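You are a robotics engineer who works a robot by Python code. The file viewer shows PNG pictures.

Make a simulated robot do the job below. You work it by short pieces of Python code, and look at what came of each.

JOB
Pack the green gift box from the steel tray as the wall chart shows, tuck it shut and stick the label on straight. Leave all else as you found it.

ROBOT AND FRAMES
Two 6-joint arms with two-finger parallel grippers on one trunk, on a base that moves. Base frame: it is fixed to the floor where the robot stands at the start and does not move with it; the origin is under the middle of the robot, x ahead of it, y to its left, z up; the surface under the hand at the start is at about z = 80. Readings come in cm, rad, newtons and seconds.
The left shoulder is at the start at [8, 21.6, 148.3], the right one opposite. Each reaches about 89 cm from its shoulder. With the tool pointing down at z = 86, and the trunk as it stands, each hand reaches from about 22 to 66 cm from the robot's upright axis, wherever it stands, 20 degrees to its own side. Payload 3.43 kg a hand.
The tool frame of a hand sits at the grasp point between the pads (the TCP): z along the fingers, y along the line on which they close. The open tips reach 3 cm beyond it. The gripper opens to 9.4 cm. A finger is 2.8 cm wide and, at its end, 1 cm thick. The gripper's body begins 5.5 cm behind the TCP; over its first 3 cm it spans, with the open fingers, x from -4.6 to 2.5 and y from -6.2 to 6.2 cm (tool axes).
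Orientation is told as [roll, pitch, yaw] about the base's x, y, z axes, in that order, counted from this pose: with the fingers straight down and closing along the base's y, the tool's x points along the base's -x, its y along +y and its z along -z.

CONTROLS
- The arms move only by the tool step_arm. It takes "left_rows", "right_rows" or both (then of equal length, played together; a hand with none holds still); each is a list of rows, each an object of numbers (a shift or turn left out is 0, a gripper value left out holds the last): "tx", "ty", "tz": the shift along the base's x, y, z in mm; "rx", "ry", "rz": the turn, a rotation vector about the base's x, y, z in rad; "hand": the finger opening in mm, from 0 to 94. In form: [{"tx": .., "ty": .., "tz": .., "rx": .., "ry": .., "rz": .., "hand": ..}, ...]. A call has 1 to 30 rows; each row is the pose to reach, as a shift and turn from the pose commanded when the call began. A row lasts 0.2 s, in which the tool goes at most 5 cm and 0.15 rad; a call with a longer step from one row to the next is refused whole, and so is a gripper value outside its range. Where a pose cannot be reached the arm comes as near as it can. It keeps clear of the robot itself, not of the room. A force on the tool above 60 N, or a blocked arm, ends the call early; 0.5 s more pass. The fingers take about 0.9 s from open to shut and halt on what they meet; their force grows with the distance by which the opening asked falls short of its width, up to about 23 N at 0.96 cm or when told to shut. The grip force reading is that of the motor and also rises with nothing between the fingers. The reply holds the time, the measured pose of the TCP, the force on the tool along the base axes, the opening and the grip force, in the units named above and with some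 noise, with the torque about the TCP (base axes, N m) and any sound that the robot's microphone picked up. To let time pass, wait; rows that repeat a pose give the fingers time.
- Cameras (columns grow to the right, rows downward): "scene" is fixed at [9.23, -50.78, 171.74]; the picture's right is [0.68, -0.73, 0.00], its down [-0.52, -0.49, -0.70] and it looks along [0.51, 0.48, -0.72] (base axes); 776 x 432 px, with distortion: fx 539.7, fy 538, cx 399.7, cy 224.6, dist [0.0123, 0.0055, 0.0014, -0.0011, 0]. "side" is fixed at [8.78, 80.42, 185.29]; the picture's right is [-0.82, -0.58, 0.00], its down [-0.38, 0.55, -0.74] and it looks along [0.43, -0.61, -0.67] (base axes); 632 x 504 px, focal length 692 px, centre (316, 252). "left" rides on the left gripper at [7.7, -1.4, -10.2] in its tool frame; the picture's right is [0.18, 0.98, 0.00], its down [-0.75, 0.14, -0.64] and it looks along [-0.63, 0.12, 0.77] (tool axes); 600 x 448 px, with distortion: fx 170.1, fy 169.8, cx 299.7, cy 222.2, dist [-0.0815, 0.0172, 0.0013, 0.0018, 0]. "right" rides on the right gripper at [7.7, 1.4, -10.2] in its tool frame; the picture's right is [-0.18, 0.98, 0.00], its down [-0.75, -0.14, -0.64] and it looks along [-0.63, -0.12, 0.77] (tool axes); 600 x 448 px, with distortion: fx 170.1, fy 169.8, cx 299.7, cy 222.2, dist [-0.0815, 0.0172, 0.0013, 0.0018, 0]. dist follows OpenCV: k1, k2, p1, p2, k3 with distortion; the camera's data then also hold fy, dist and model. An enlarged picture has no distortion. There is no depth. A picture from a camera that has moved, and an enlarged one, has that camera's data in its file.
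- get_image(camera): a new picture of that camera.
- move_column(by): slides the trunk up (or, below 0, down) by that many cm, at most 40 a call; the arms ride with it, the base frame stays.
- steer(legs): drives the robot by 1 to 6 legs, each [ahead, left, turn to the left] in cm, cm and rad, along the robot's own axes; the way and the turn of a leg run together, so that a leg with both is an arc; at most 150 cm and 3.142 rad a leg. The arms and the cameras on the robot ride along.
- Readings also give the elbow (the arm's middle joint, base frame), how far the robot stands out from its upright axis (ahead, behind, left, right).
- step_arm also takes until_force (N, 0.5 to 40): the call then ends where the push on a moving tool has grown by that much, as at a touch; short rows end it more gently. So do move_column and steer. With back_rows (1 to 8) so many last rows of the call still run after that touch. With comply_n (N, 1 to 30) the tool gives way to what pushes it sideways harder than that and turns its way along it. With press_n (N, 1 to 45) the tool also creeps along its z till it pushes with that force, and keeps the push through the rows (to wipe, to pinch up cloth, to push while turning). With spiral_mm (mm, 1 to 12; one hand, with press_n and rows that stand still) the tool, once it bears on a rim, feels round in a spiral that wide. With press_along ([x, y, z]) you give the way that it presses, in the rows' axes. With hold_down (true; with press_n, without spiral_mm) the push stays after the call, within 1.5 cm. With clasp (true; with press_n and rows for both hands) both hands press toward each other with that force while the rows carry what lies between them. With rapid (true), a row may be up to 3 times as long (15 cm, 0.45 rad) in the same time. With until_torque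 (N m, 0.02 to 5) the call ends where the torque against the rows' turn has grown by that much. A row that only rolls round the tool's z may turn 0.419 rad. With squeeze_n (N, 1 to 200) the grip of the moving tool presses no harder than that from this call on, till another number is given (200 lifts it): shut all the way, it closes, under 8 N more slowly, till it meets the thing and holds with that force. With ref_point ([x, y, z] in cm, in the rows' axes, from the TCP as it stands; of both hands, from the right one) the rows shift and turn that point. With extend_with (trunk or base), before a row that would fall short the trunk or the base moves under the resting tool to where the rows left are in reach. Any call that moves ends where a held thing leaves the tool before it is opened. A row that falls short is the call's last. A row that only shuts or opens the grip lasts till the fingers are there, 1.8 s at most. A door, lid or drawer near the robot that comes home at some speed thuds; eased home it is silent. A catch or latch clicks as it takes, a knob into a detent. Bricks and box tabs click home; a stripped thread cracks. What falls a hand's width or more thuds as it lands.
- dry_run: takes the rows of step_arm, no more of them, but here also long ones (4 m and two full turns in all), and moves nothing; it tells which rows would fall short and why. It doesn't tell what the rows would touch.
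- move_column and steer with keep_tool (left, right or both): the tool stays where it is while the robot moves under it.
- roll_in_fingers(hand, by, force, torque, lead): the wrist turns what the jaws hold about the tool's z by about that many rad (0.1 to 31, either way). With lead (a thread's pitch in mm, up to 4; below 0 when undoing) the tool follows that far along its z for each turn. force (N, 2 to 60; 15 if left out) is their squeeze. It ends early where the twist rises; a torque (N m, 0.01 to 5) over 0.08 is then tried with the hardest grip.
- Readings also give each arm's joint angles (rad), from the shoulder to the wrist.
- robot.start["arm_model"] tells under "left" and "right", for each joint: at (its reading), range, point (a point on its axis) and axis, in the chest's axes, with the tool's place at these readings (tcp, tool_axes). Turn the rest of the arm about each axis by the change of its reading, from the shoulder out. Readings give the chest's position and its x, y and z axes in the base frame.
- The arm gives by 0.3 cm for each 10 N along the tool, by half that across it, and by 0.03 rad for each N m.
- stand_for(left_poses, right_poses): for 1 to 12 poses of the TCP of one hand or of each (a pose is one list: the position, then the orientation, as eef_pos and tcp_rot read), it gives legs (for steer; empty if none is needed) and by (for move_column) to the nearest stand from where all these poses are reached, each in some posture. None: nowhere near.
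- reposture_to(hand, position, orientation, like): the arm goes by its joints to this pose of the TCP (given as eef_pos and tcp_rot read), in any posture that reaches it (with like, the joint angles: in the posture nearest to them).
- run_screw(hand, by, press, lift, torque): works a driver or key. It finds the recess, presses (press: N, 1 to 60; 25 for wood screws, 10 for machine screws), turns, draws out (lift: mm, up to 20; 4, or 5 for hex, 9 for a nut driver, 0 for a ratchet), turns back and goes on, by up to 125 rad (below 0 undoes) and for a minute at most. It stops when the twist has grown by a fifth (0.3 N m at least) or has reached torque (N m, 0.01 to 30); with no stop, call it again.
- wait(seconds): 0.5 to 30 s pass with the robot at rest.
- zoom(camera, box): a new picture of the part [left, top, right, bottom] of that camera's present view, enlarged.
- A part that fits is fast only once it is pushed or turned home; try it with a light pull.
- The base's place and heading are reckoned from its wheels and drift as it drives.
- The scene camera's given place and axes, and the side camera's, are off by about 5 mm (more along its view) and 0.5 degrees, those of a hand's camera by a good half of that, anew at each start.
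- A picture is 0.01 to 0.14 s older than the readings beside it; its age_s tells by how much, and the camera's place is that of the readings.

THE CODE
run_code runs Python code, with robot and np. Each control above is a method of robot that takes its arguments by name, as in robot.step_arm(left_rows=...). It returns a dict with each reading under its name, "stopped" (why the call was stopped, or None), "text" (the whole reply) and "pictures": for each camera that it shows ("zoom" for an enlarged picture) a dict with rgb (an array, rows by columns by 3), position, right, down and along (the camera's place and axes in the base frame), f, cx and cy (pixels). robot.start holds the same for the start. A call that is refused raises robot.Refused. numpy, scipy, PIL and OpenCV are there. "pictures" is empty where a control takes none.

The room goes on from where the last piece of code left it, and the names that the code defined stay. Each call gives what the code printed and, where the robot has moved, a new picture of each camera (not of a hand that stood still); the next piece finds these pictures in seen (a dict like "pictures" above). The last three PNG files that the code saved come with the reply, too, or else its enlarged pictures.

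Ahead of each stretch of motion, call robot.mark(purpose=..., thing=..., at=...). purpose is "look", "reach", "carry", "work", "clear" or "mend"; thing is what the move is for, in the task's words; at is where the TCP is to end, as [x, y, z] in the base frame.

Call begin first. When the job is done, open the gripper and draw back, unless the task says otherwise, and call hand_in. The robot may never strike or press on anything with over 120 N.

Request:
begin()

```text
The code runs in /workdir/runs/start0.
time_s: 0.0
left_eef_pos: [44.75, 10.96, 102.31]
left_tcp_rot: [-0.002, -0.002, 0.001]
left_contact_force: [0.8, -0.5, -0.2]
left_torque: [-0.03, 0.02, 0.02]
left_opening: 9.41
left_grasp_force: 0.1
left_joint angles: [-0.281, 0.115, 0.0, 1.897, 0.002, -2.011, 0.281]
left_elbow: [15.48, 19.52, 112.71]
right_eef_pos: [46.2, -38.46, 100.87]
right_tcp_rot: [-0.002, -0.001, 0.001]
right_contact_force: [0.3, 0.0, -1.0]
right_torque: [-0.01, 0.03, 0.01]
right_opening: 9.4
right_grasp_force: 0.1
right_joint angles: [0.419, 0.199, 0.0, 1.738, 0.0, -1.937, -0.419]
right_elbow: [17.82, -25.96, 113.6]
trunk travel left (down, up): [-81.4, 2.6]
robot x, y, heading: [-0.3, -0.34, 0.004]
stands out: [51.2, 33.2, 30.4, 44.7]
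chest position: [-0.02, -0.05, 148.24]
chest axes: [[1.0, 0.0, -0.0002], [0.0, 1.0, 0.0001], [0.0002, -0.0001, 1.0]]
at 0 s; pictures: scene, right, left, side
```

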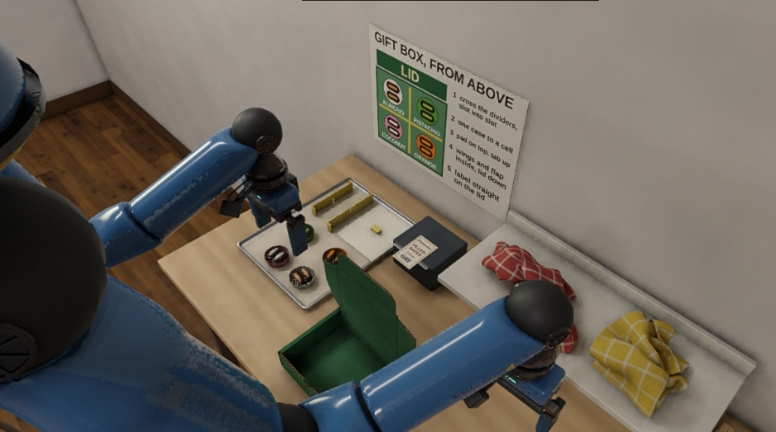

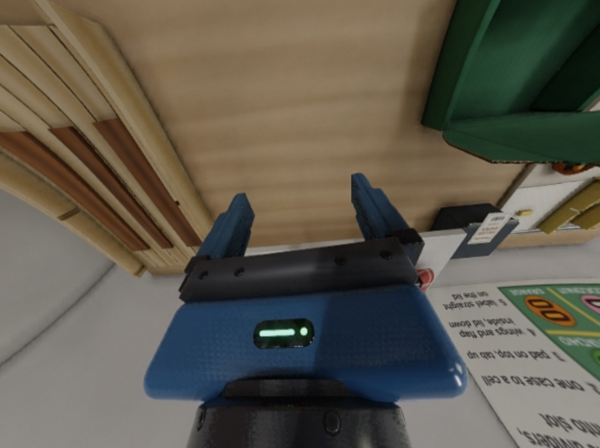

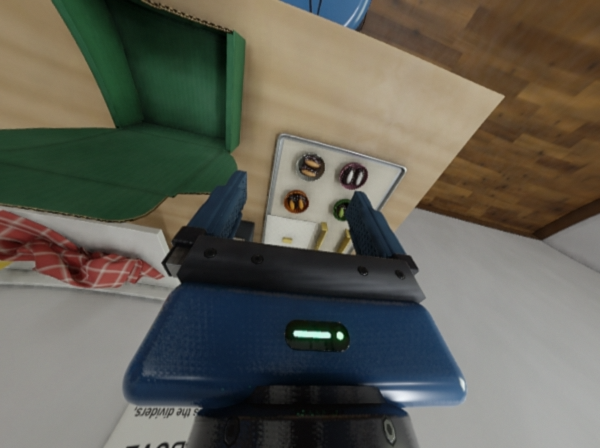

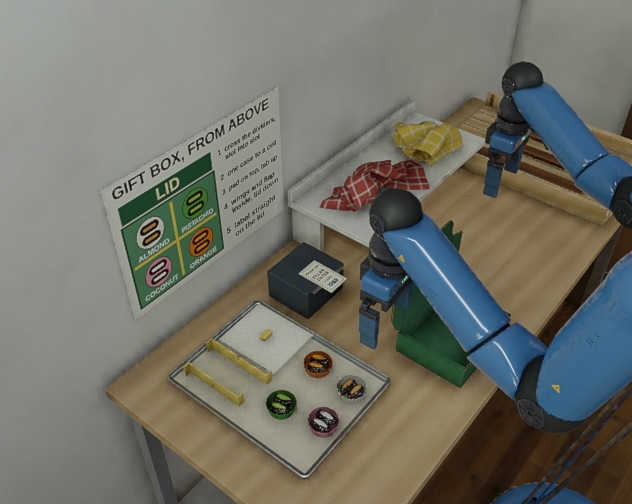

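```python
import PIL.Image as I, cv2
print(robot.start.keys())
for k,v in robot.start['pictures'].items(): print(k,{a:b for a,b in v.items() if a!='rgb'})
def sv(p,name): I.fromarray(p['rgb']).save(name)
Z={}
def zm(cam,box,name=None):
    r=robot.zoom(camera=cam,box=box); p=r['pictures']['zoom']
    if name: sv(p,name+'.png'); Z[name]=p
    return p
p=zm('scene',[360,10,540,220],'chart'); print(p['rgb'].shape,{a:b for a,b in p.items() if a!='rgb'})
p=zm('side',[160,290,400,485],'tray_side')
p=zm('scene',[230,170,430,320],'tray_scene')
print(robot.start['arm_model'])
```

```text
dict_keys(['stopped', 'text', 'time_s', 'left_eef_pos', 'left_tcp_rot', 'left_contact_force', 'left_torque', 'left_opening', 'left_grasp_force', 'left_joint angles', 'left_elbow', 'right_eef_pos', 'right_tcp_rot', 'right_contact_force', 'right_torque', 'right_opening', 'right_grasp_force', 'right_joint angles', 'right_elbow', 'trunk travel left (down, up)', 'robot x, y, heading', 'stands out', 'chest position', 'chest axes', 'pictures', 'arm_model'])
scene {'position': array([  9.23, -50.78, 171.74]), 'right': array([ 0.6846, -0.7289,  0.    ]), 'down': array([-0.5214, -0.4897, -0.6989]), 'along': array([ 0.5094,  0.4785, -0.7152]), 'f': 539.7, 'cx': 399.7, 'cy': 224.6, 'fy': 538.0, 'dist': array([ 0.0123,  0.0055,  0.0014, -0.0011,  0.    ]), 'model': 'radial', 'age_s': 0.07}
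right {'position': array([ 38.36, -37.2 , 110.99]), 'right': array([ 1.832e-01,  9.831e-01, -3.000e-04]), 'down': array([ 0.7539, -0.1403,  0.6418]), 'along': array([ 0.6309, -0.1177, -0.7669]), 'f': 170.1, 'cx': 299.7, 'cy': 222.2, 'fy': 169.8, 'dist': array([-0.0815,  0.0172,  0.0013,  0.0018,  0.    ]), 'model': 'radial', 'age_s': 0.047}
left {'position': array([ 37.03,   9.54, 112.61]), 'right': array([-0.1845,  0.9828,  0.    ]), 'down': array([0.7515, 0.1411, 0.6445]), 'along': array([ 0.6334,  0.119 , -0.7646]), 'f': 170.1, 'cx': 299.7, 'cy': 222.2, 'fy': 169.8, 'dist': array([-0.0815,  0.0172,  0.0013,  0.0018,  0.    ]), 'model': 'radial', 'age_s': 0.017}
side {'position': array([  8.78,  80.42, 185.29]), 'right': array([-0.817 , -0.5766,  0.    ]), 'down': array([-0.3849,  0.5453, -0.7447]), 'along': array([ 0.4294, -0.6084, -0.6674]), 'f': 692.4, 'cx': 316.0, 'cy': 252.0, 'age_s': 0.072}
(436, 776, 3) {'position': array([  9.23, -50.78, 171.74]), 'right': array([ 0.6846, -0.7289,  0.    ]), 'down': array([-0.5214, -0.4897, -0.6989]), 'along': array([ 0.5094,  0.4785, -0.7152]), 'f': 1117.5, 'cx': 283.8, 'cy': 445.6, 'age_s': 0.07}
{'left': {'at': [-0.2803, 0.11606, 0.0, 1.89682, 0.00087, -2.0101, 0.28187], 'range': [[-1.8675, 1.8675], [-1.15192, 2.16421], [0.0, 0.0], [0.03491, 2.56563], [-2.86234, 2.86234], [-2.00713, 2.00713], [-3.00197, 3.00197]], 'point': [[7.97, 21.57, 10.21], [7.97, 21.57, 0.02], [9.18, 21.22, -10.78], [15.54, 19.39, -35.55], [25.89, 16.41, -34.55], [44.65, 11.01, -25.3], [44.66, 11.0, -32.3]], 'axis': [[-0.0002, 0.0001, 1.0], [-0.2766, -0.961, 0.0], [0.0, 0.0, 0.0], [-0.2766, -0.961, 0.0], [-0.8685, 0.25, -0.4279], [-0.277, -0.9609, 0.0008], [-0.0026, 0.0016, 1.0]], 'slides': [False, False, False, False, False, False, False], 'tcp': [44.7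, 10.98, -45.8], 'tool_axes': [[-1.0, -0.0012, -0.0026], [-0.0011, 1.0, -0.0016], [0.0026, -0.0016, -1.0]]}, 'right': {'at': [0.41836, 0.19844, 0.0, 1.73905, 0.0, -1.93749, -0.41836], 'range': [[-1.8675, 1.8675], [-1.15192, 2.16421], [0.0, 0.0], [0.03491, 2.56563], [-2.86234, 2.86234], [-2.00713, 2.00713], [-3.00197, 3.00197]], 'point': [[7.97, -21.55, 10.21], [7.97, -21.55, 0.02], [9.93, -22.43, -10.64], [17.82, -25.93, -34.78], [27.7, -30.33, -34.58], [46.12, -38.51, -26.84], [46.12, -38.51, -33.84]], 'axis': [[0.0002, -0.0001, -1.0], [-0.4062, -0.9138, 0.0], [0.0, 0.0, 0.0], [-0.4062, -0.9138, 0.0], [0.8529, -0.3792, 0.3588], [-0.4062, -0.9138, 0.0], [0.0002, -0.0001, -1.0]], 'slides': [False, False, False, False, False, False, False], 'tcp': [46.13, -38.52, -47.34], 'tool_axes': [[-1.0, 0.0, -0.0002], [0.0, 1.0, -0.0001], [0.0002, -0.0001, -1.0]]}}
at 0 s; pictures: chart.png, tray_side.png, tray_scene.png
```

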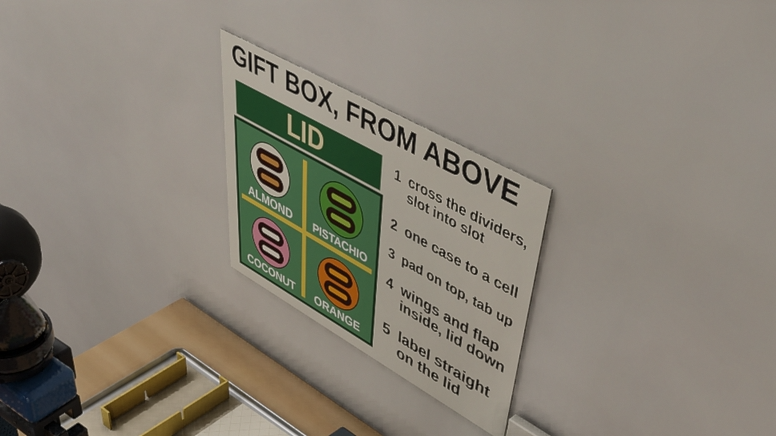

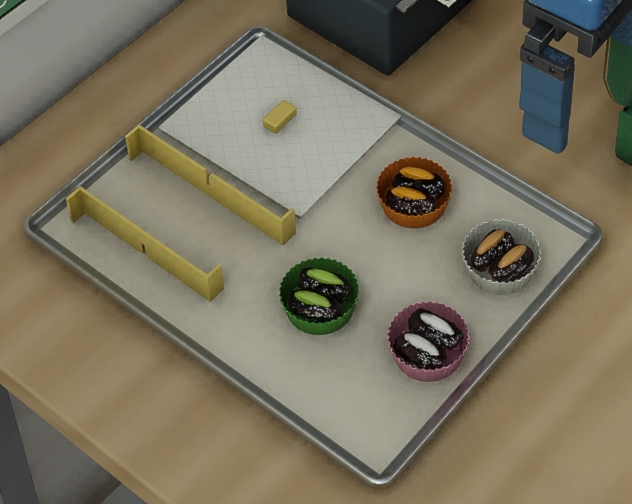

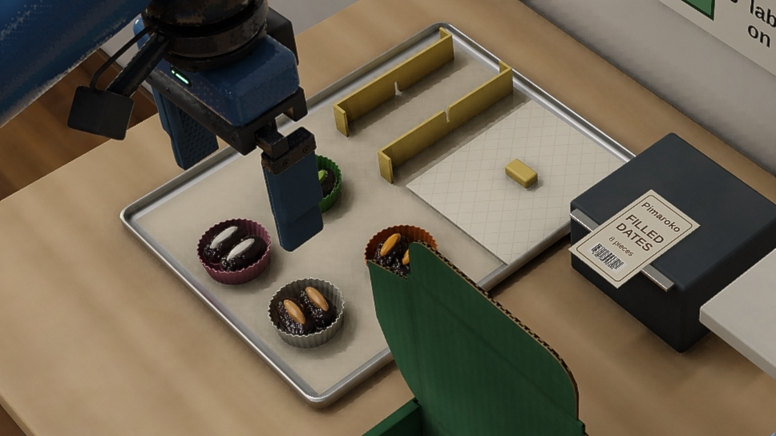

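```python
p=zm('scene',[265,245,435,410],'box_scene')
p=zm('side',[370,210,510,400],'box_side')
p=zm('left',[0,0,300,240],'box_left')
```

```text
at 0 s; pictures: box_scene.png, box_side.png, box_left.png
```

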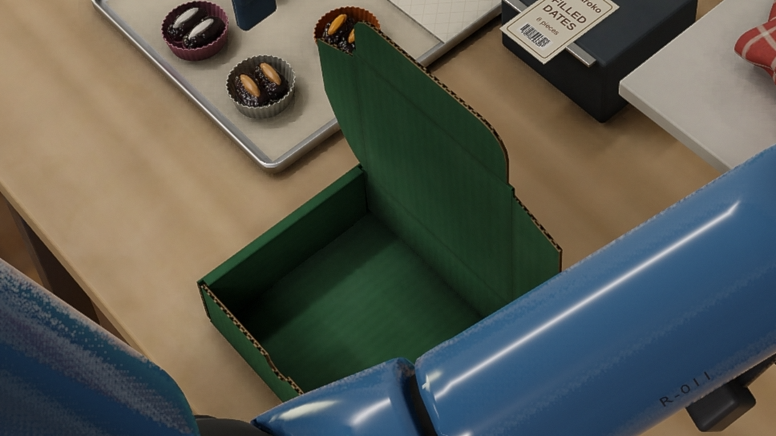

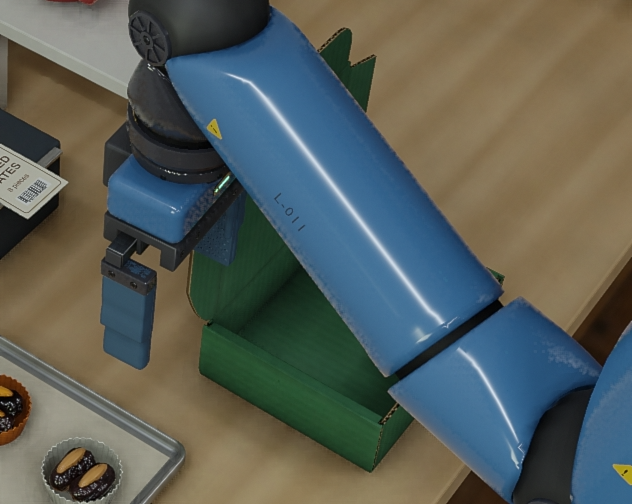

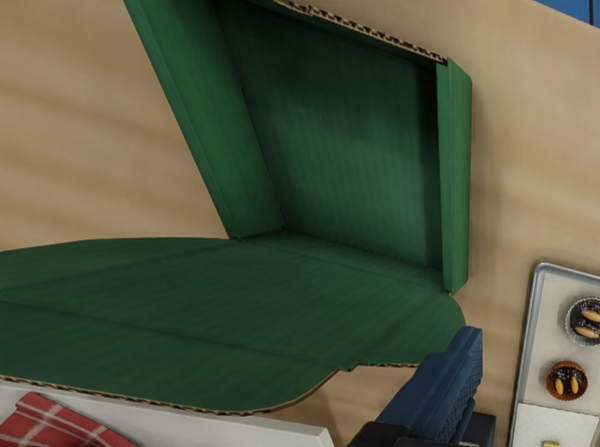

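```python
p=zm('scene',[375,205,475,300],'lab_scene')
p=zm('side',[255,230,365,325],'lab_side')
p=zm('right',[400,0,600,260],'box_right')
```

```text
at 0 s; pictures: lab_scene.png, lab_side.png, box_right.png
```

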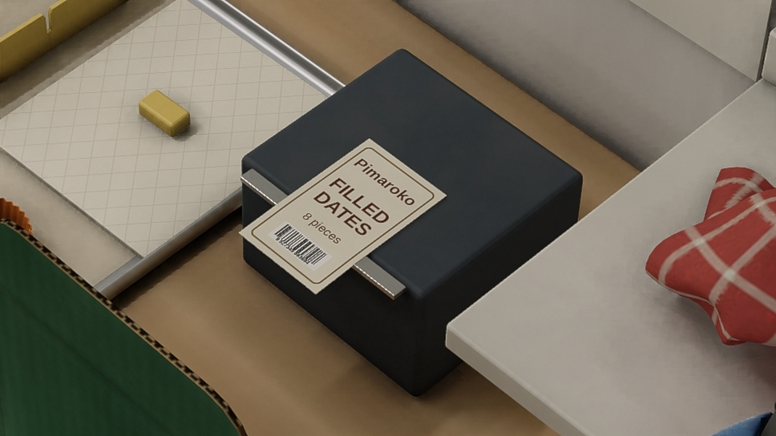

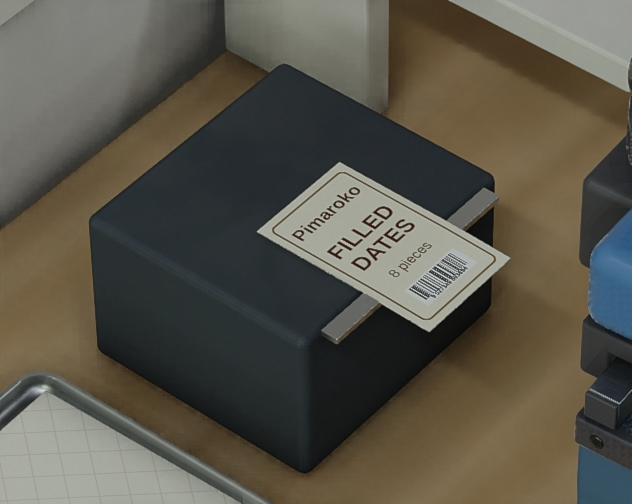

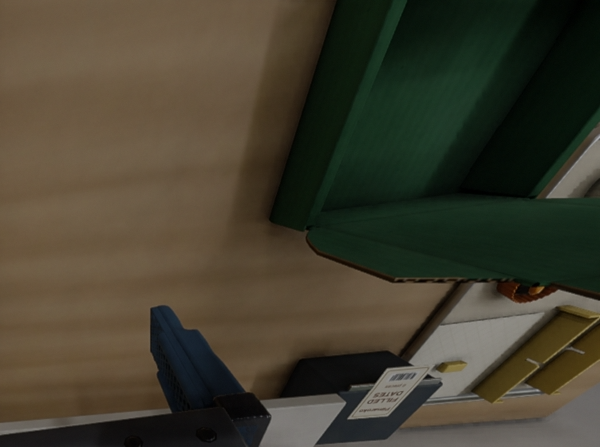

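```python
from scipy.spatial.transform import Rotation as Rot
from scipy.optimize import least_squares
np.set_printoptions(precision=2,suppress=True,linewidth=150)
def ray(p,u,v):
    if 'dist' in p and p['dist'] is not None:
        K=np.array([[p['f'],0,p['cx']],[0,p.get('fy',p['f']),p['cy']],[0,0,1.]])
        x,y=cv2.undistortPointsIter(np.array([[[u,v]]],float),K,np.array(p['dist'],float),None,None,(3,100,1e-10))[0,0]
    else:
        x=(u-p['cx'])/p['f']; y=(v-p['cy'])/p.get('fy',p['f'])
    d=np.array(p['right'])*x+np.array(p['down'])*y+np.array(p['along'])
    return np.array(p['position'],float),d/np.linalg.norm(d)
def proj(p,P):
    P=np.atleast_2d(np.array(P,float))-p['position']
    c=np.stack([P@p['right'],P@p['down'],P@p['along']],1)
    x=c[:,0]/c[:,2]; y=c[:,1]/c[:,2]
    if 'dist' in p and p['dist'] is not None:
        k1,k2,p1,p2,k3=p['dist']; r2=x*x+y*y; s=1+k1*r2+k2*r2**2+k3*r2**3
        x,y=x*s+2*p1*x*y+p2*(r2+2*x*x), y*s+p1*(r2+2*y*y)+2*p2*x*y
    return np.stack([x*p['f']+p['cx'],y*p.get('fy',p['f'])+p['cy']],1)
def onz(p,u,v,z):
    o,d=ray(p,u,v); return o+d*(z-o[2])/d[2]
def tri(*obs):
    A=np.zeros((3,3));b=np.zeros(3);R=[]
    for p,u,v in obs:
        o,d=ray(p,u,v); M=np.eye(3)-np.outer(d,d); A+=M;b+=M@o;R.append((o,M))
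    X=np.linalg.solve(A,b)
    return X,np.array([np.linalg.norm(M@(X-o)) for o,M in R])
S0=robot.start['pictures']
p=zm('side',[175,330,280,414],'div_side')
p=zm('scene',[300,172,390,240],'div_scene')
p=zm('left',[250,120,420,260],'tray_left')
```

```text
at 0 s; pictures: div_side.png, div_scene.png, tray_left.png
```

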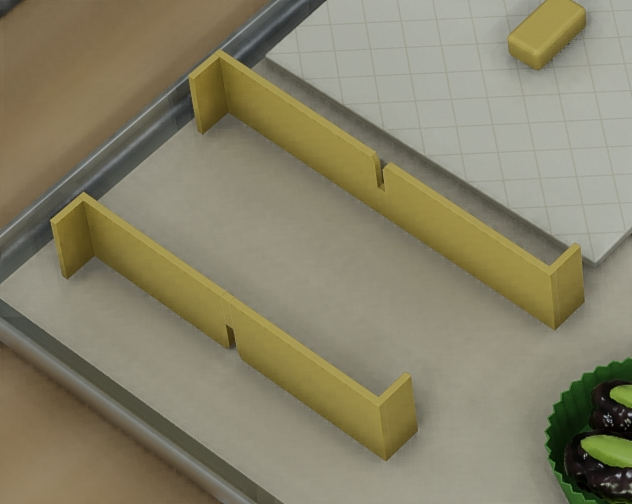

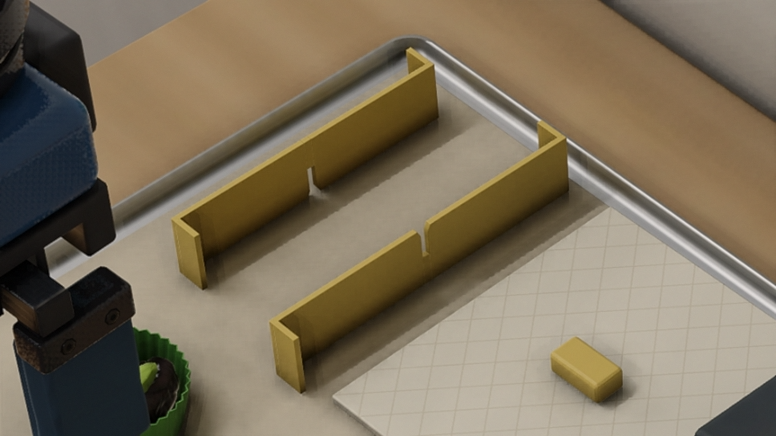

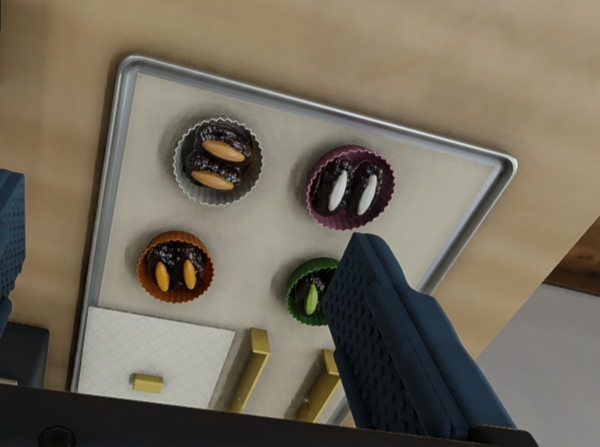

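```python
ds,dc=Z['div_side'],Z['div_scene']
ls,lc=Z['lab_side'],Z['lab_scene']
ts,tc=Z['tray_side'],Z['tray_scene']
bs,bc,bl,br=Z['box_side'],Z['box_scene'],Z['box_left'],Z['box_right']
tl=Z['tray_left']
pts={
'A far corner top':[(ds,221,52),(dc,565,139)],
'A far foot top':[(ds,192,76),(dc,541,122)],
'A near corner top':[(ds,553,268),(dc,272,321)],
'A near foot top':[(ds,578,245),(dc,297,338)],
'A slot top':[(ds,381,158),(dc,421,226)],
'B far corner top':[(ds,84,194),(dc,433,65)],
'B far foot top':[(ds,53,219),(dc,410,48)],
'B near corner top':[(ds,380,403),(dc,174,218)],
'B near foot top':[(ds,409,375),(dc,198,235)],
'B near foot bot':[(ds,416,431),(dc,205,288)],
'lab TL':[(ls,257,231),(lc,369,139)],
'lab TR':[(ls,339,162),(lc,447,195)],
'lab BR':[(ls,510,258),(lc,316,294)],
'lab BL':[(ls,429,332),(lc,239,233)],
'pad nearL':[(ts,300,217),(tc,406,185)],
'pad nearR':[(ts,401,117),(tc,507,265)],
'pad farL':[(ts,160,131),(tc,531,99)],
'box FL top':[(bs,383,423),(bc,199,283),(bl,449,59)],
'box BL top':[(bs,207,323),(bc,361,165),(bl,450,292)],
}
for k,v in pts.items():
    X,e=tri(*v); print(k,X,e)
```

```text
A far corner top [75.56 20.12 83.82] [0.42 0.42]
A far foot top [75.6  21.44 83.86] [0.44 0.44]
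A near corner top [61.47 20.81 83.9 ] [0.41 0.41]
A near foot top [61.51 19.59 83.79] [0.35 0.35]
A slot top [68.52 20.54 83.89] [0.42 0.42]
B far corner top [75.14 26.91 83.78] [0.46 0.46]
B far foot top [75.17 28.23 83.86] [0.48 0.48]
B near corner top [62.63 27.62 83.75] [0.41 0.41]
B near foot top [62.64 26.3  83.7 ] [0.38 0.38]
B near foot bot [62.6  26.32 80.97] [0.38 0.38]
lab TL [69.76 -0.37 88.41] [0.35 0.35]
lab TR [69.48 -5.31 88.47] [0.3 0.3]
lab BR [61.2  -4.83 88.31] [0.28 0.28]
lab BL [61.52  0.13 88.22] [0.29 0.29]
pad nearL [61.91 18.43 81.36] [0.36 0.36]
pad nearR [61.41  6.51 81.55] [0.34 0.34]
pad farL [75.67 18.12 81.42] [0.3 0.3]
box FL top [32.49  0.75 85.61] [0.59 0.48 0.81]
box BL top [46.54 -0.1  86.05] [0.36 0.45 0.55]
at 0 s; pictures: none, as the robot has not moved
```

```python
r0=robot.start
def Rtool(rot): return Rot.from_euler('xyz',rot).as_matrix()@np.diag([-1,1,-1.])
def pose(r,h): return np.array(r[h+'_eef_pos'],float),Rtool(r[h+'_tcp_rot'])
def draw(p,segs,name,pts=None,scale=1,col=(255,0,0)):
    im=p['rgb'].copy()
    if scale!=1: im=cv2.resize(im,None,fx=scale,fy=scale,interpolation=cv2.INTER_CUBIC)
    im=np.ascontiguousarray(im)
    for a,b in segs:
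        P=np.linspace(a,b,12); q=(proj(p,P)+0.5)*scale-0.5
        cv2.polylines(im,[np.round(q*16).astype(np.int32)],False,col,1,cv2.LINE_AA,4)
    if pts is not None:
        for q in (proj(p,pts)+0.5)*scale-0.5: cv2.circle(im,tuple(np.round(q).astype(int)),2,(0,255,255),-1)
    I.fromarray(im).save(name+'.png')
def boxsegs(c,R,lo,hi):
    V=[c+R@np.array([x,y,z]) for x in(lo[0],hi[0]) for y in(lo[1],hi[1]) for z in(lo[2],hi[2])]
    return [(V[i],V[j]) for i in range(8) for j in range(i+1,8) if bin(i^j).count('1')==1]
def fingersegs(r,h):
    c,R=pose(r,h); w=r[h+'_opening']/2
    return boxsegs(c,R,[-1.4,w,-3],[1.4,w+1,3])+boxsegs(c,R,[-1.4,-w-1,-3],[1.4,-w,3])
p=zm('side',[335,280,425,355],'fL_side'); draw(p,fingersegs(r0,'left'),'fL_side')
p=zm('scene',[235,185,335,265],'fL_scene'); draw(p,fingersegs(r0,'left'),'fL_scene')
p=zm('side',[465,135,545,205],'fR_side'); draw(p,fingersegs(r0,'right'),'fR_side')
```

```text
at 0 s; pictures: fL_side.png, fL_scene.png, fR_side.png
```

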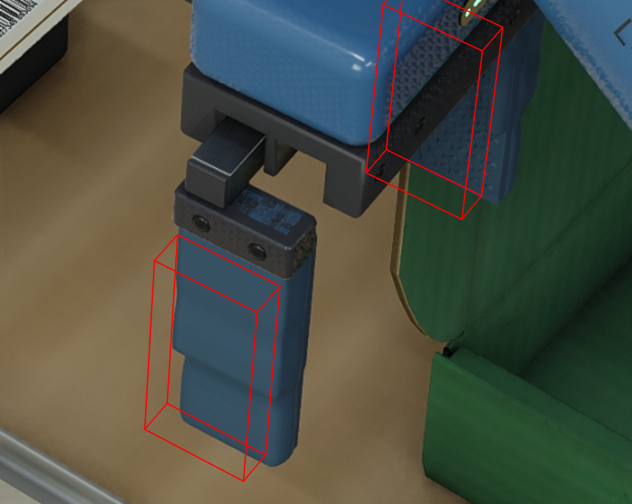

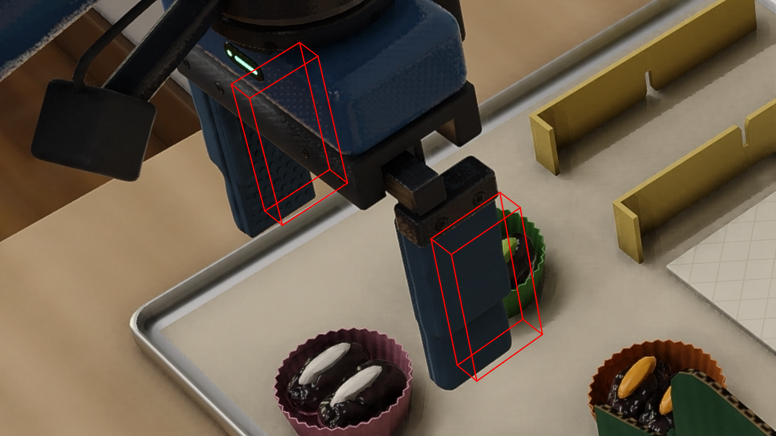

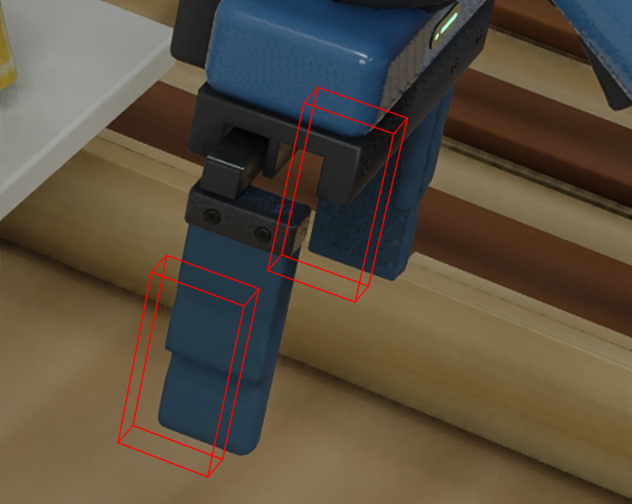

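```python
p=zm('left',[170,140,430,290],'fL_left'); draw(p,fingersegs(r0,'left'),'fL_left')
p=zm('right',[170,140,430,290],'fR_right'); draw(p,fingersegs(r0,'right'),'fR_right')
p=zm('scene',[480,340,600,432],'fR_scene'); draw(p,fingersegs(r0,'right'),'fR_scene')
```

```text
at 0 s; pictures: fL_left.png, fR_right.png, fR_scene.png
```

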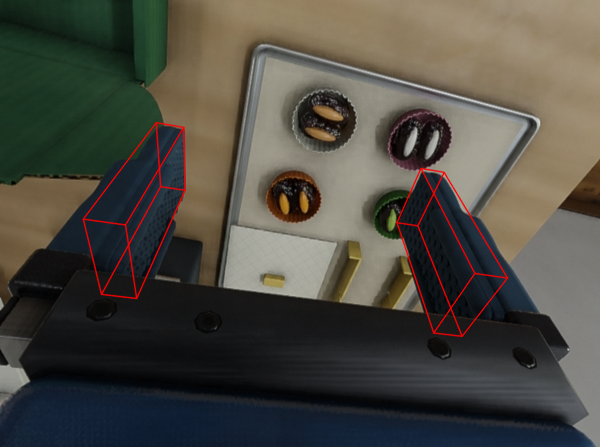

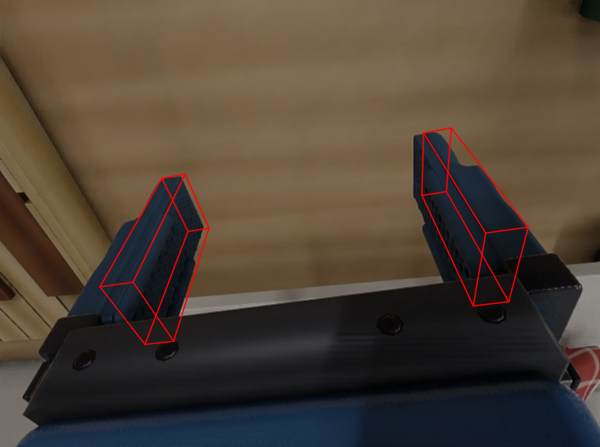

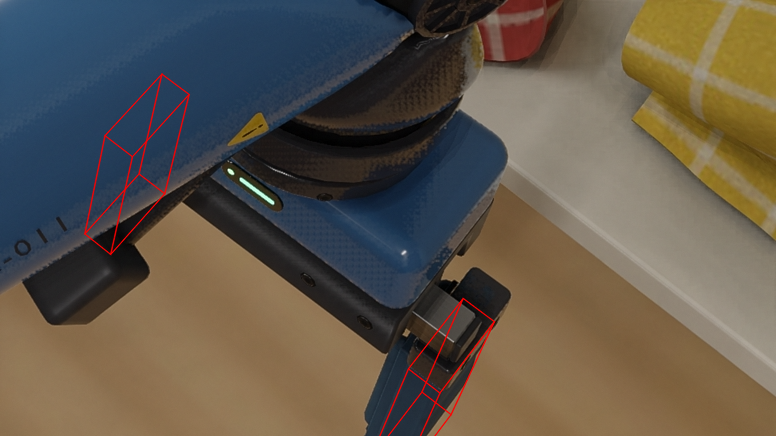

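```python
def enh(p,name,box=None,scale=1,gam=0.55,grid=None):
    im=p['rgb']
    x0=y0=0
    if box is not None:
        x0,y0,x1,y1=box; im=im[y0:y1,x0:x1]
    im=(255*(im/255.)**gam).astype(np.uint8)
    if scale!=1: im=cv2.resize(im,None,fx=scale,fy=scale,interpolation=cv2.INTER_CUBIC)
    im=np.ascontiguousarray(im)
    if grid:
        H,W=im.shape[:2]
        for u in range((x0//grid+1)*grid,x0+int(W/scale),grid):
            X=int(round((u-x0+.5)*scale-.5)); cv2.line(im,(X,0),(X,8),(255,255,0),1); cv2.putText(im,str(u),(X-12,20),0,0.35,(255,255,0),1)
            for v in range((y0//grid+1)*grid,y0+int(H/scale),grid):
                Y=int(round((v-y0+.5)*scale-.5)); cv2.circle(im,(X,Y),1,(255,0,255),-1)
        for v in range((y0//grid+1)*grid,y0+int(H/scale),grid):
            Y=int(round((v-y0+.5)*scale-.5)); cv2.line(im,(0,Y),(8,Y),(255,255,0),1); cv2.putText(im,str(v),(10,Y+4),0,0.35,(255,255,0),1)
    I.fromarray(im).save(name+'.png')
enh(Z['fL_scene'],'e1'); enh(Z['fL_side'],'e2'); enh(Z['fR_side'],'e3')
```

```text
at 0 s; pictures: e1.png, e2.png, e3.png
```

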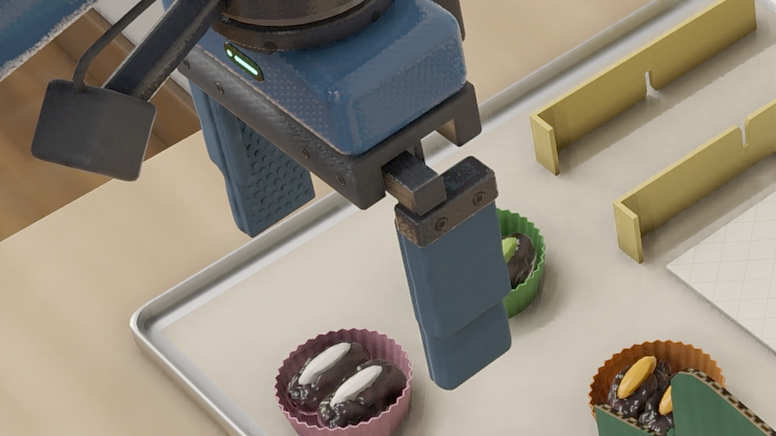

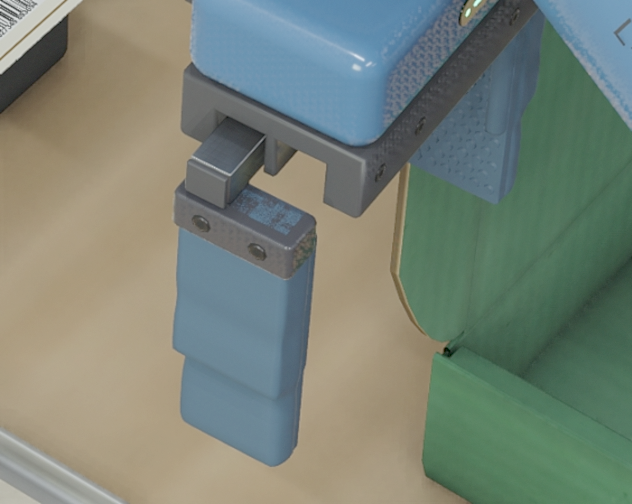

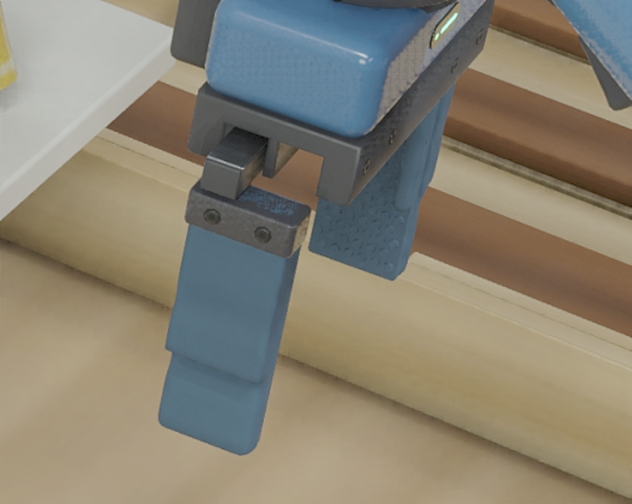

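```python
enh(Z['box_scene'],'e1',scale=1); enh(Z['box_left'],'e2'); enh(Z['box_right'],'e3',gam=0.45)
```

```text
at 0 s; pictures: e1.png, e2.png, e3.png
```

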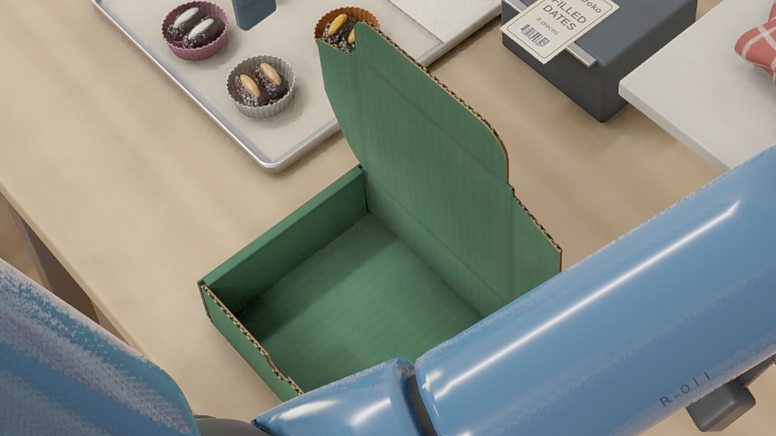

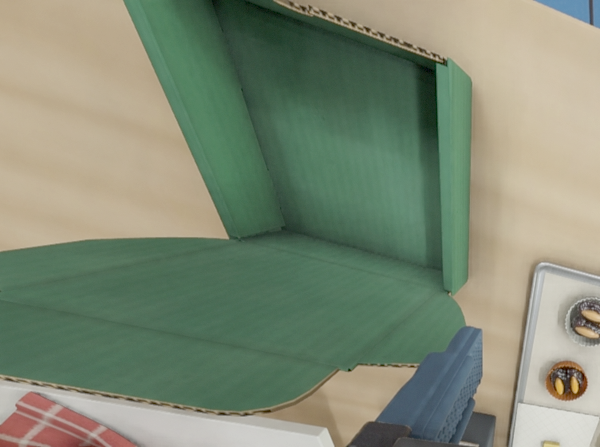

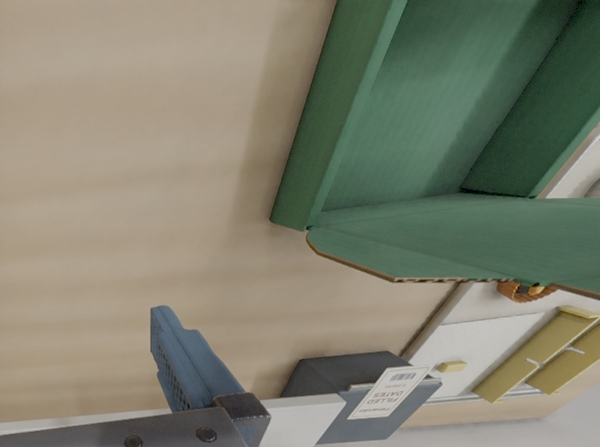

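```python
CAMS=['scene','side','left','right']
CAL={c:np.zeros(6) for c in CAMS}
def cor(p,cam,cal=None):
    c=CAL[cam] if cal is None else cal
    M=np.stack([p['right'],p['down'],p['along']],1).astype(float)
    U,_,Vt=np.linalg.svd(M); M=U@Vt
    q=dict(p); q['position']=np.array(p['position'])+M@c[:3]
    M2=M@Rot.from_rotvec(c[3:]).as_matrix()
    q['right'],q['down'],q['along']=M2.T
    return q
# gripper marks; g=[a,b,c,d,e1,e2,f]
def gpt(r,h,name,g):
    c,R=pose(r,h); w=r[h+'_opening']/2
    t,s1,s2=name
    if t=='fs': v=[s1*g[0],s2*(w+g[1]),-g[2]]
    elif t=='bs': v=[g[3],s2*(g[4] if s1==1 else g[5]),-g[6]]
    elif t=='tip': v=[s1*1.3,s2*(w+0.03),2.95]
    elif t=='otip': v=[s1*1.3,s2*(w+0.9),2.9]
    return c+R@np.array(v)
GOBS=[]
def G(cam,p,r,h,name,u,v,s=1.5): GOBS.append((cam,p,r,h,name,u,v,s))
z=Z['fL_side']
G('side',z,r0,'left',('fs',-1,1),201,223);G('side',z,r0,'left',('fs',1,1),257.5,251)
G('side',z,r0,'left',('bs',2,1),380,172,2);G('side',z,r0,'left',('bs',1,1),420,126,2);G('side',z,r0,'left',('bs',1,-1),514,17,2)
G('side',z,r0,'left',('tip',1,-1),497,203,4)
z=Z['fR_side']
G('side',z,r0,'right',('fs',-1,1),211,216);G('side',z,r0,'right',('fs',1,1),263,234)
G('side',z,r0,'right',('bs',2,1),367,167,2);G('side',z,r0,'right',('bs',1,1),392,137,2);G('side',z,r0,'right',('bs',1,-1),454,66,2);G('side',z,r0,'right',('bs',2,-1),478,38,3)
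G('side',z,r0,'right',('tip',1,-1),393,279,4);G('side',z,r0,'right',('tip',-1,-1),311,250,4)
z=Z['fL_scene']
G('scene',z,r0,'left',('fs',1,-1),441,225);G('scene',z,r0,'left',('fs',-1,-1),479,199)
G('scene',z,r0,'left',('bs',2,-1),341,181,2);G('scene',z,r0,'left',('bs',1,-1),305,153,2);G('scene',z,r0,'left',('bs',1,1),219,87,3);G('scene',z,r0,'left',('bs',2,1),186,64,3)
G('scene',z,r0,'left',('tip',1,1),253,236,4);G('scene',z,r0,'left',('tip',-1,1),313,196,4)
z=Z['fR_scene']
G('scene',z,r0,'right',('bs',1,-1),308,279);G('scene',z,r0,'right',('bs',2,-1),365,322)
z=Z['fL_left']
for n,u,v in[(('bs',2,-1),101,310),(('bs',1,-1),208,321),(('bs',1,1),440,348),(('bs',2,1),525,357)]: G('left',z,r0,'left',n,u,v)
G('left',z,r0,'left',('tip',1,-1),183,128,2);G('left',z,r0,'left',('tip',-1,-1),184,187,2);G('left',z,r0,'left',('tip',1,1),420,171,2);G('left',z,r0,'left',('tip',-1,1),398,219,2)
z=Z['fR_right']
for n,u,v in[(('bs',2,-1),85,359),(('bs',1,-1),167,351),(('bs',1,1),390,324),(('bs',2,1),492,313)]: G('right',z,r0,'right',n,u,v)
G('right',z,r0,'right',('tip',1,-1),181,177,2);G('right',z,r0,'right',('tip',-1,-1),203,226,2);G('right',z,r0,'right',('tip',1,1),415,136,2);G('right',z,r0,'right',('tip',-1,1),414,195,2)
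camof={id(ds):'side',id(ls):'side',id(ts):'side',id(bs):'side',id(dc):'scene',id(lc):'scene',id(tc):'scene',id(bc):'scene',id(bl):'left',id(tl):'left',id(br):'right'}
POBS={k:[(camof[id(p)],p,u,v,1.5) for p,u,v in o] for k,o in pts.items()}
POBS['box FL top']=[('side',bs,381,424,2),('scene',bc,199,283,2),('left',bl,448,59,2)]
POBS['box BL top']=[('side',bs,203,324,3),('scene',bc,359,165,2),('left',bl,453,292,2)]
POBS['pad nearR']+=[('left',tl,89,307,2)]
POBS['pad nearL']+=[('left',tl,235,331,2)]
POBS['A near corner top']+=[('left',tl,270,352,2)]
POBS['A near foot top']+=[('left',tl,252,351,2)]
POBS['lab BL']+=[('right',br,429,366,2)]
POBS['lab BR']+=[('right',br,388,367,2)]
POBS['lab TL']+=[('right',br,387,417,2)]
POBS['lab TR']+=[('right',br,349,419,2)]
POBS['wing R tip']=[('scene',bc,561,250,2),('side',bs,375,56,2),('right',br,393,279,2)]
POBS['wing L tip']=[('scene',bc,316,39,2),('left',Z['fL_left'],14,0,1e6)]
del POBS['wing L tip']
def bundle(verbose=True):
    global CAL,gpar,PT
    names=list(POBS)
    X0=[tri(*[(cor(p,c),u,v) for c,p,u,v,s in POBS[n]])[0] for n in names]
    x0=np.concatenate([np.concatenate([CAL[c] for c in CAMS]),[0.8,1.7,4.2,2.0,2.3,4.5,6.3],np.ravel(X0)])
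    def res(x,detail=False):
        cal={c:x[6*i:6*i+6] for i,c in enumerate(CAMS)}; g=x[24:31]; X=x[31:].reshape(-1,3)
        out=[];lab=[]
        for c in CAMS:
            k=1 if c in('scene','side') else 0.6
            out+=list(cal[c]/(k*np.array([.5,.5,.8,.009,.009,.009])))
        for cam,p,r,h,name,u,v,s in GOBS:
            e=(proj(cor(p,cam,cal[cam]),gpt(r,h,name,g))[0]-[u,v]); out+=list(e/s); lab.append((cam,h,name,e))
        for n,P in zip(names,X):
            for cam,p,u,v,s in POBS[n]:
                e=(proj(cor(p,cam,cal[cam]),P)[0]-[u,v]); out+=list(e/s); lab.append((cam,n,e))
        return lab if detail else np.array(out)
    s=least_squares(res,x0,loss='soft_l1',x_scale='jac')
    CAL={c:s.x[6*i:6*i+6] for i,c in enumerate(CAMS)}; gpar=s.x[24:31]; PT=dict(zip(names,s.x[31:].reshape(-1,3)))
    if verbose:
        print('cost',s.cost,len(s.fun))
        for c in CAMS: print(c,CAL[c][:3],np.degrees(CAL[c][3:]))
        print(gpar)
        for l in res(s.x,True):
            if np.linalg.norm(l[-1])>3: print('big',l)
        for n in names: print(n,PT[n])
bundle()
```

```text
cost 16.656019335868347 206
scene [0.18 0.12 0.09] [0.26 0.47 0.39]
side [-0.18 -0.13  0.39] [-0.21 -0.33  0.11]
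left [-0.09 -0.05 -0.05] [-0.24  0.14 -0.11]
right [ 0.26  0.05 -0.42] [-0.03  0.    0.06]
[0.76 1.68 4.9  2.38 2.14 3.9  6.36]
big ('right', 'lab BL', array([ 4.78, -1.25]))
big ('side', 'box BL top', array([2.01, 3.99]))
A far corner top [77.16 20.26 82.91]
A far foot top [77.21 21.58 82.96]
A near corner top [62.87 21.03 83.09]
A near foot top [62.91 19.8  82.97]
A slot top [70.02 20.72 83.03]
B far corner top [76.75 27.09 82.91]
B far foot top [76.8  28.42 83.  ]
B near corner top [64.07 27.85 82.97]
B near foot top [64.07 26.54 82.91]
B near foot bot [64.04 26.56 80.15]
lab TL [71.24 -0.34 87.44]
lab TR [70.92 -5.31 87.47]
lab BR [62.53 -4.76 87.35]
lab BL [62.9   0.19 87.26]
pad nearL [63.32 18.64 80.5 ]
pad nearR [62.8   6.65 80.62]
pad farL [77.27 18.26 80.45]
box FL top [33.2   0.9  85.13]
box BL top [47.48  0.1  85.04]
wing R tip [ 46.16 -20.64  96.89]
at 0 s; pictures: none, as the robot has not moved
```

```python
C=lambda n,cam: cor(Z[n],cam)
bs_,bc_,bl_,br_=C('box_side','side'),C('box_scene','scene'),C('box_left','left'),C('box_right','right')
for k,o in {
'inner BL floor':[(bc_,370,211),(bl_,443,270),(br_,460,189)],
'inner BR floor':[(bl_,283,229),(bs_,302,268)],
'FL bottom':[(bs_,372,472),(bc_,208,316),(bl_,471,78)],
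'BL bottom':[(bs_,200,372),(bl_,468,279)],
'BR top outer':[(bl_,230,238),(br_,305,231)],
'BR top inner':[(bl_,238,238),(br_,317,215)],
'lid notch R':[(bc_,514,195),(bs_,351,65)],
'flap R top':[(bc_,495,133),(bs_,343,28)],
'lid notch L':[(bc_,349,52),(bl_,349,371)],
}.items(): print(k,*tri(*o))
print('BR bottom',onz(br_,271,220,80))
print('FR top',onz(bs_,504,277,85.05))
for uv in [(436,64),(443,289),(238,238),(230,238),(124,0),(138,0),(312,14),(280,2)]: print(uv,onz(bl_,*uv,85.05))
for uv in [(262,350),(270,362),(297,388),(205,285),(212,286),(364,174)]: print(uv,onz(bc_,*uv,85.05))
p=zm('right',[400,0,600,150],'b1'); enh(p,'b1',gam=.45)
p=zm('left',[50,0,260,157],'b2'); enh(p,'b2',gam=.5)
p=zm('scene',[300,245,430,345],'b3'); enh(p,'b3',gam=.5)
```

```text
inner BL floor [46.68 -1.76 81.41] [0.25 0.09 0.21]
inner BR floor [ 52.41 -31.66  60.98] [1.15 1.15]
FL bottom [33.12  1.1  80.33] [0.1  0.08 0.02]
BL bottom [47.42  0.27 80.38] [0.02 0.02]
BR top outer [ 46.4  -17.56  85.17] [0.08 0.08]
BR top inner [ 45.8  -16.85  85.11] [0.39 0.39]
lid notch R [ 46.31 -16.63  98.76] [0. 0.]
flap R top [ 46.61 -14.87 103.2 ] [0.06 0.06]
lid notch L [47.2  -0.95 99.16] [0.14 0.14]
BR bottom [ 46.41 -17.5   80.  ]
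FR top [ 31.97 -16.87  85.05]
(436, 64) [33.52  0.21 85.05]
(443, 289) [47.24 -0.7  85.05]
(238, 238) [ 46.23 -17.    85.05]
(230, 238) [ 46.36 -17.65  85.05]
(124, 0) [ 34.42 -16.88  85.05]
(138, 0) [ 34.27 -16.1   85.05]
(312, 14) [32.94 -6.61 85.05]
(280, 2) [32.84 -8.23 85.05]
(262, 350) [32.81 -6.22 85.05]
(270, 362) [32.6  -7.28 85.05]
(297, 388) [ 32.58 -10.    85.05]
(205, 285) [33.35  0.47 85.05]
(212, 286) [33.62  0.05 85.05]
(364, 174) [47.15 -0.79 85.05]
at 0 s; pictures: b1.png, b2.png, b3.png
```

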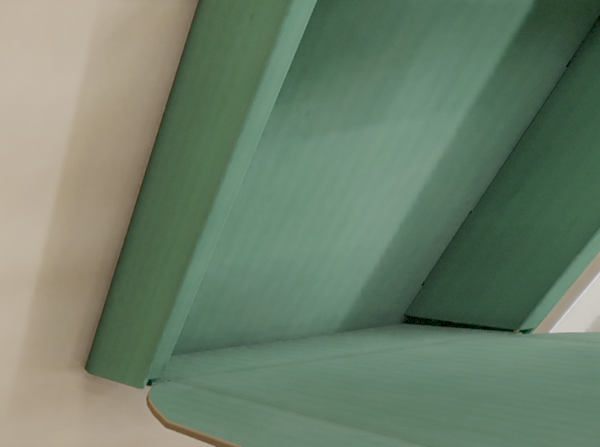

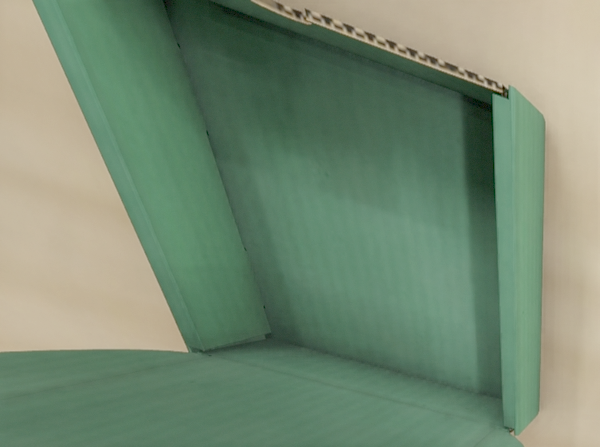

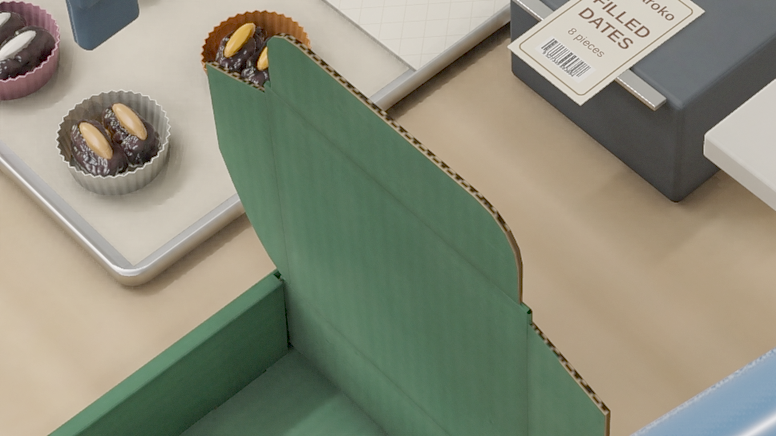

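```python
p=zm('side',[260,345,372,442],'cases_side'); enh(p,'cases_side',gam=.8,grid=50)
p=zm('scene',[255,218,355,296],'cases_scene'); enh(p,'cases_scene',gam=.7,grid=50)
p=zm('left',[275,140,385,225],'cases_left'); enh(p,'cases_left',gam=.7,grid=50)
```

```text
at 0 s; pictures: cases_side.png, cases_scene.png, cases_left.png
```

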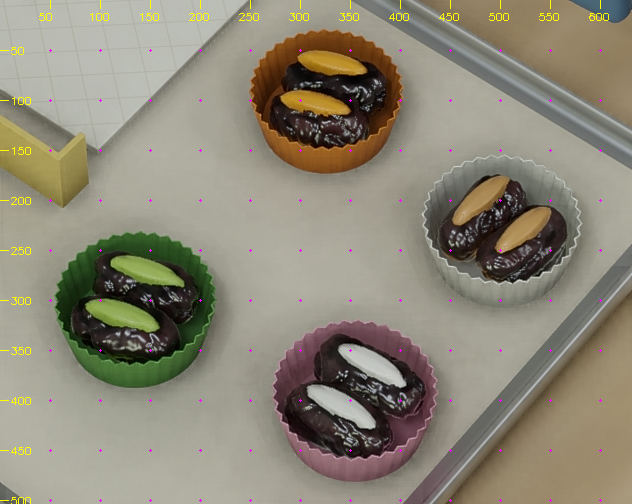

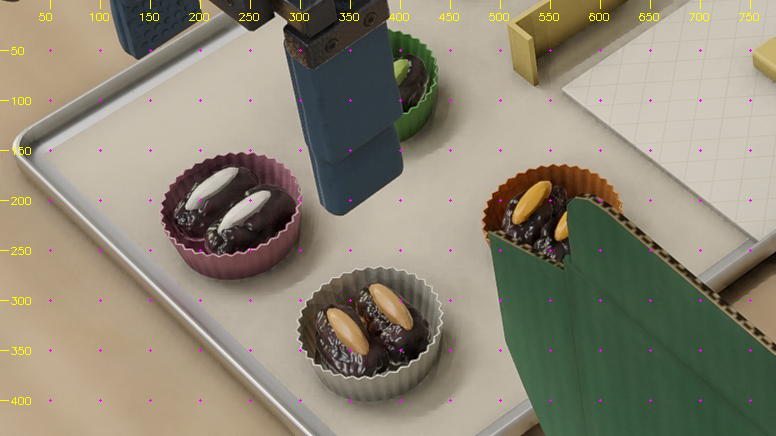

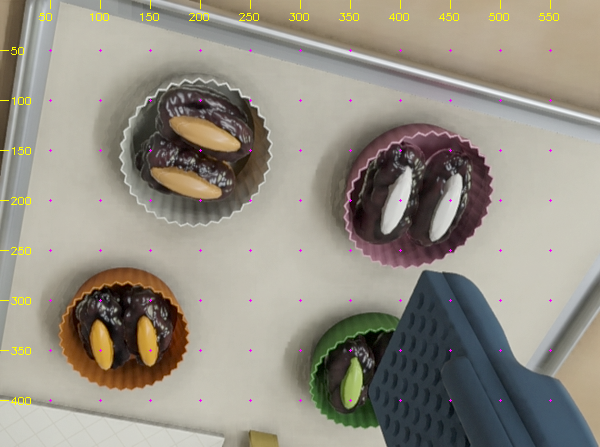

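```python
cs,cc,cl=C('cases_side','side'),C('cases_scene','scene'),C('cases_left','left')
cen={'almond':[(cs,502,221),(cc,370,323),(cl,196,152)],'coconut':[(cs,355,389),(cc,231,204),(cl,419,199)],
'orange':[(cs,326,89),(cc,553,212),(cl,124,335)],'pistachio':[(cs,136,297),(cl,368,377)]}
CASE={}
for k,o in cen.items():
    X,e=tri(*o); CASE[k]=X; print(k,X,e)
for k,(a,b) in {'almond':((423,221),(581,221)),'coconut':((274,389),(437,389)),'orange':((250,89),(403,89)),'pistachio':((56,297),(216,297))}.items():
    print(k,'dia',np.linalg.norm(onz(cs,*a,CASE[k][2])-onz(cs,*b,CASE[k][2])))
for k,(a,b) in {'almond':((455,222),(508,177)),'coconut':((340,346),(405,386)),'orange':((298,56),(367,71)),'pistachio':((111,260),(183,282))}.items():
    d=onz(cs,*b,82.6)-onz(cs,*a,82.6); print(k,'dir',np.degrees(np.arctan2(d[1],d[0])))
ds_,dc_=C('div_side','side'),C('div_scene','scene')
for o in [[(ds_,509,40),(dc_,551,356)],[(ds_,536,57),(dc_,574,337)]]:
    print('tab?',*tri(*o))
sc=cor(S0['scene'],'scene'); sd=cor(S0['side'],'side')
print('table edge',onz(sc,159,261,80),onz(sc,270,395,80),onz(sd,470,440,80),onz(sd,590,280,80),onz(sd,106,390,80),onz(sc,351,155,80))
print('shelf',tri((sc,437,279),(sd,290,207)), tri((sc,510,211),(sd,290,192)))
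print(onz(C('lab_scene','scene'),446,324,90))
p=zm('side',[215,295,325,383],'pad_side'); enh(p,'pad_side',gam=.9,grid=50)
p=zm('scene',[330,195,420,270],'pad_scene'); enh(p,'pad_scene',gam=.9,grid=50)
```

```text
almond [48.98 13.77 81.98] [0.01 0.05 0.06]
coconut [49.18 22.48 82.03] [0.04 0.05 0.08]
orange [57.38 12.61 82.12] [0.01 0.13 0.13]
pistachio [57.57 23.68 81.89] [0.02 0.02]
almond dia 5.551647455617104
coconut dia 5.493758224362077
orange dia 5.557426564349742
pistachio dia 5.527524828442561
almond dir -99.41655969725933
coconut dir 178.96094392303004
orange dir -160.3768517652069
pistachio dir -164.87220515781382
tab? [70.18 13.73 81.39] [0.51 0.51]
tab? [70.17 13.42 81.44] [0.52 0.52]
table edge [31.24 41.83 80.  ] [27.99 -2.01 80.  ] [26.82 10.02 80.  ] [ 23.28 -41.04  80.  ] [86.8  39.26 80.  ] [86.6  38.05 80.  ]
shelf (array([72.37, -9.21, 90.74]), array([8.6, 8.6])) (array([ 83.33, -13.68,  94.74]), array([0.06, 0.06]))
[ 63.36 -11.4   90.  ]
at 0 s; pictures: pad_side.png, pad_scene.png
```

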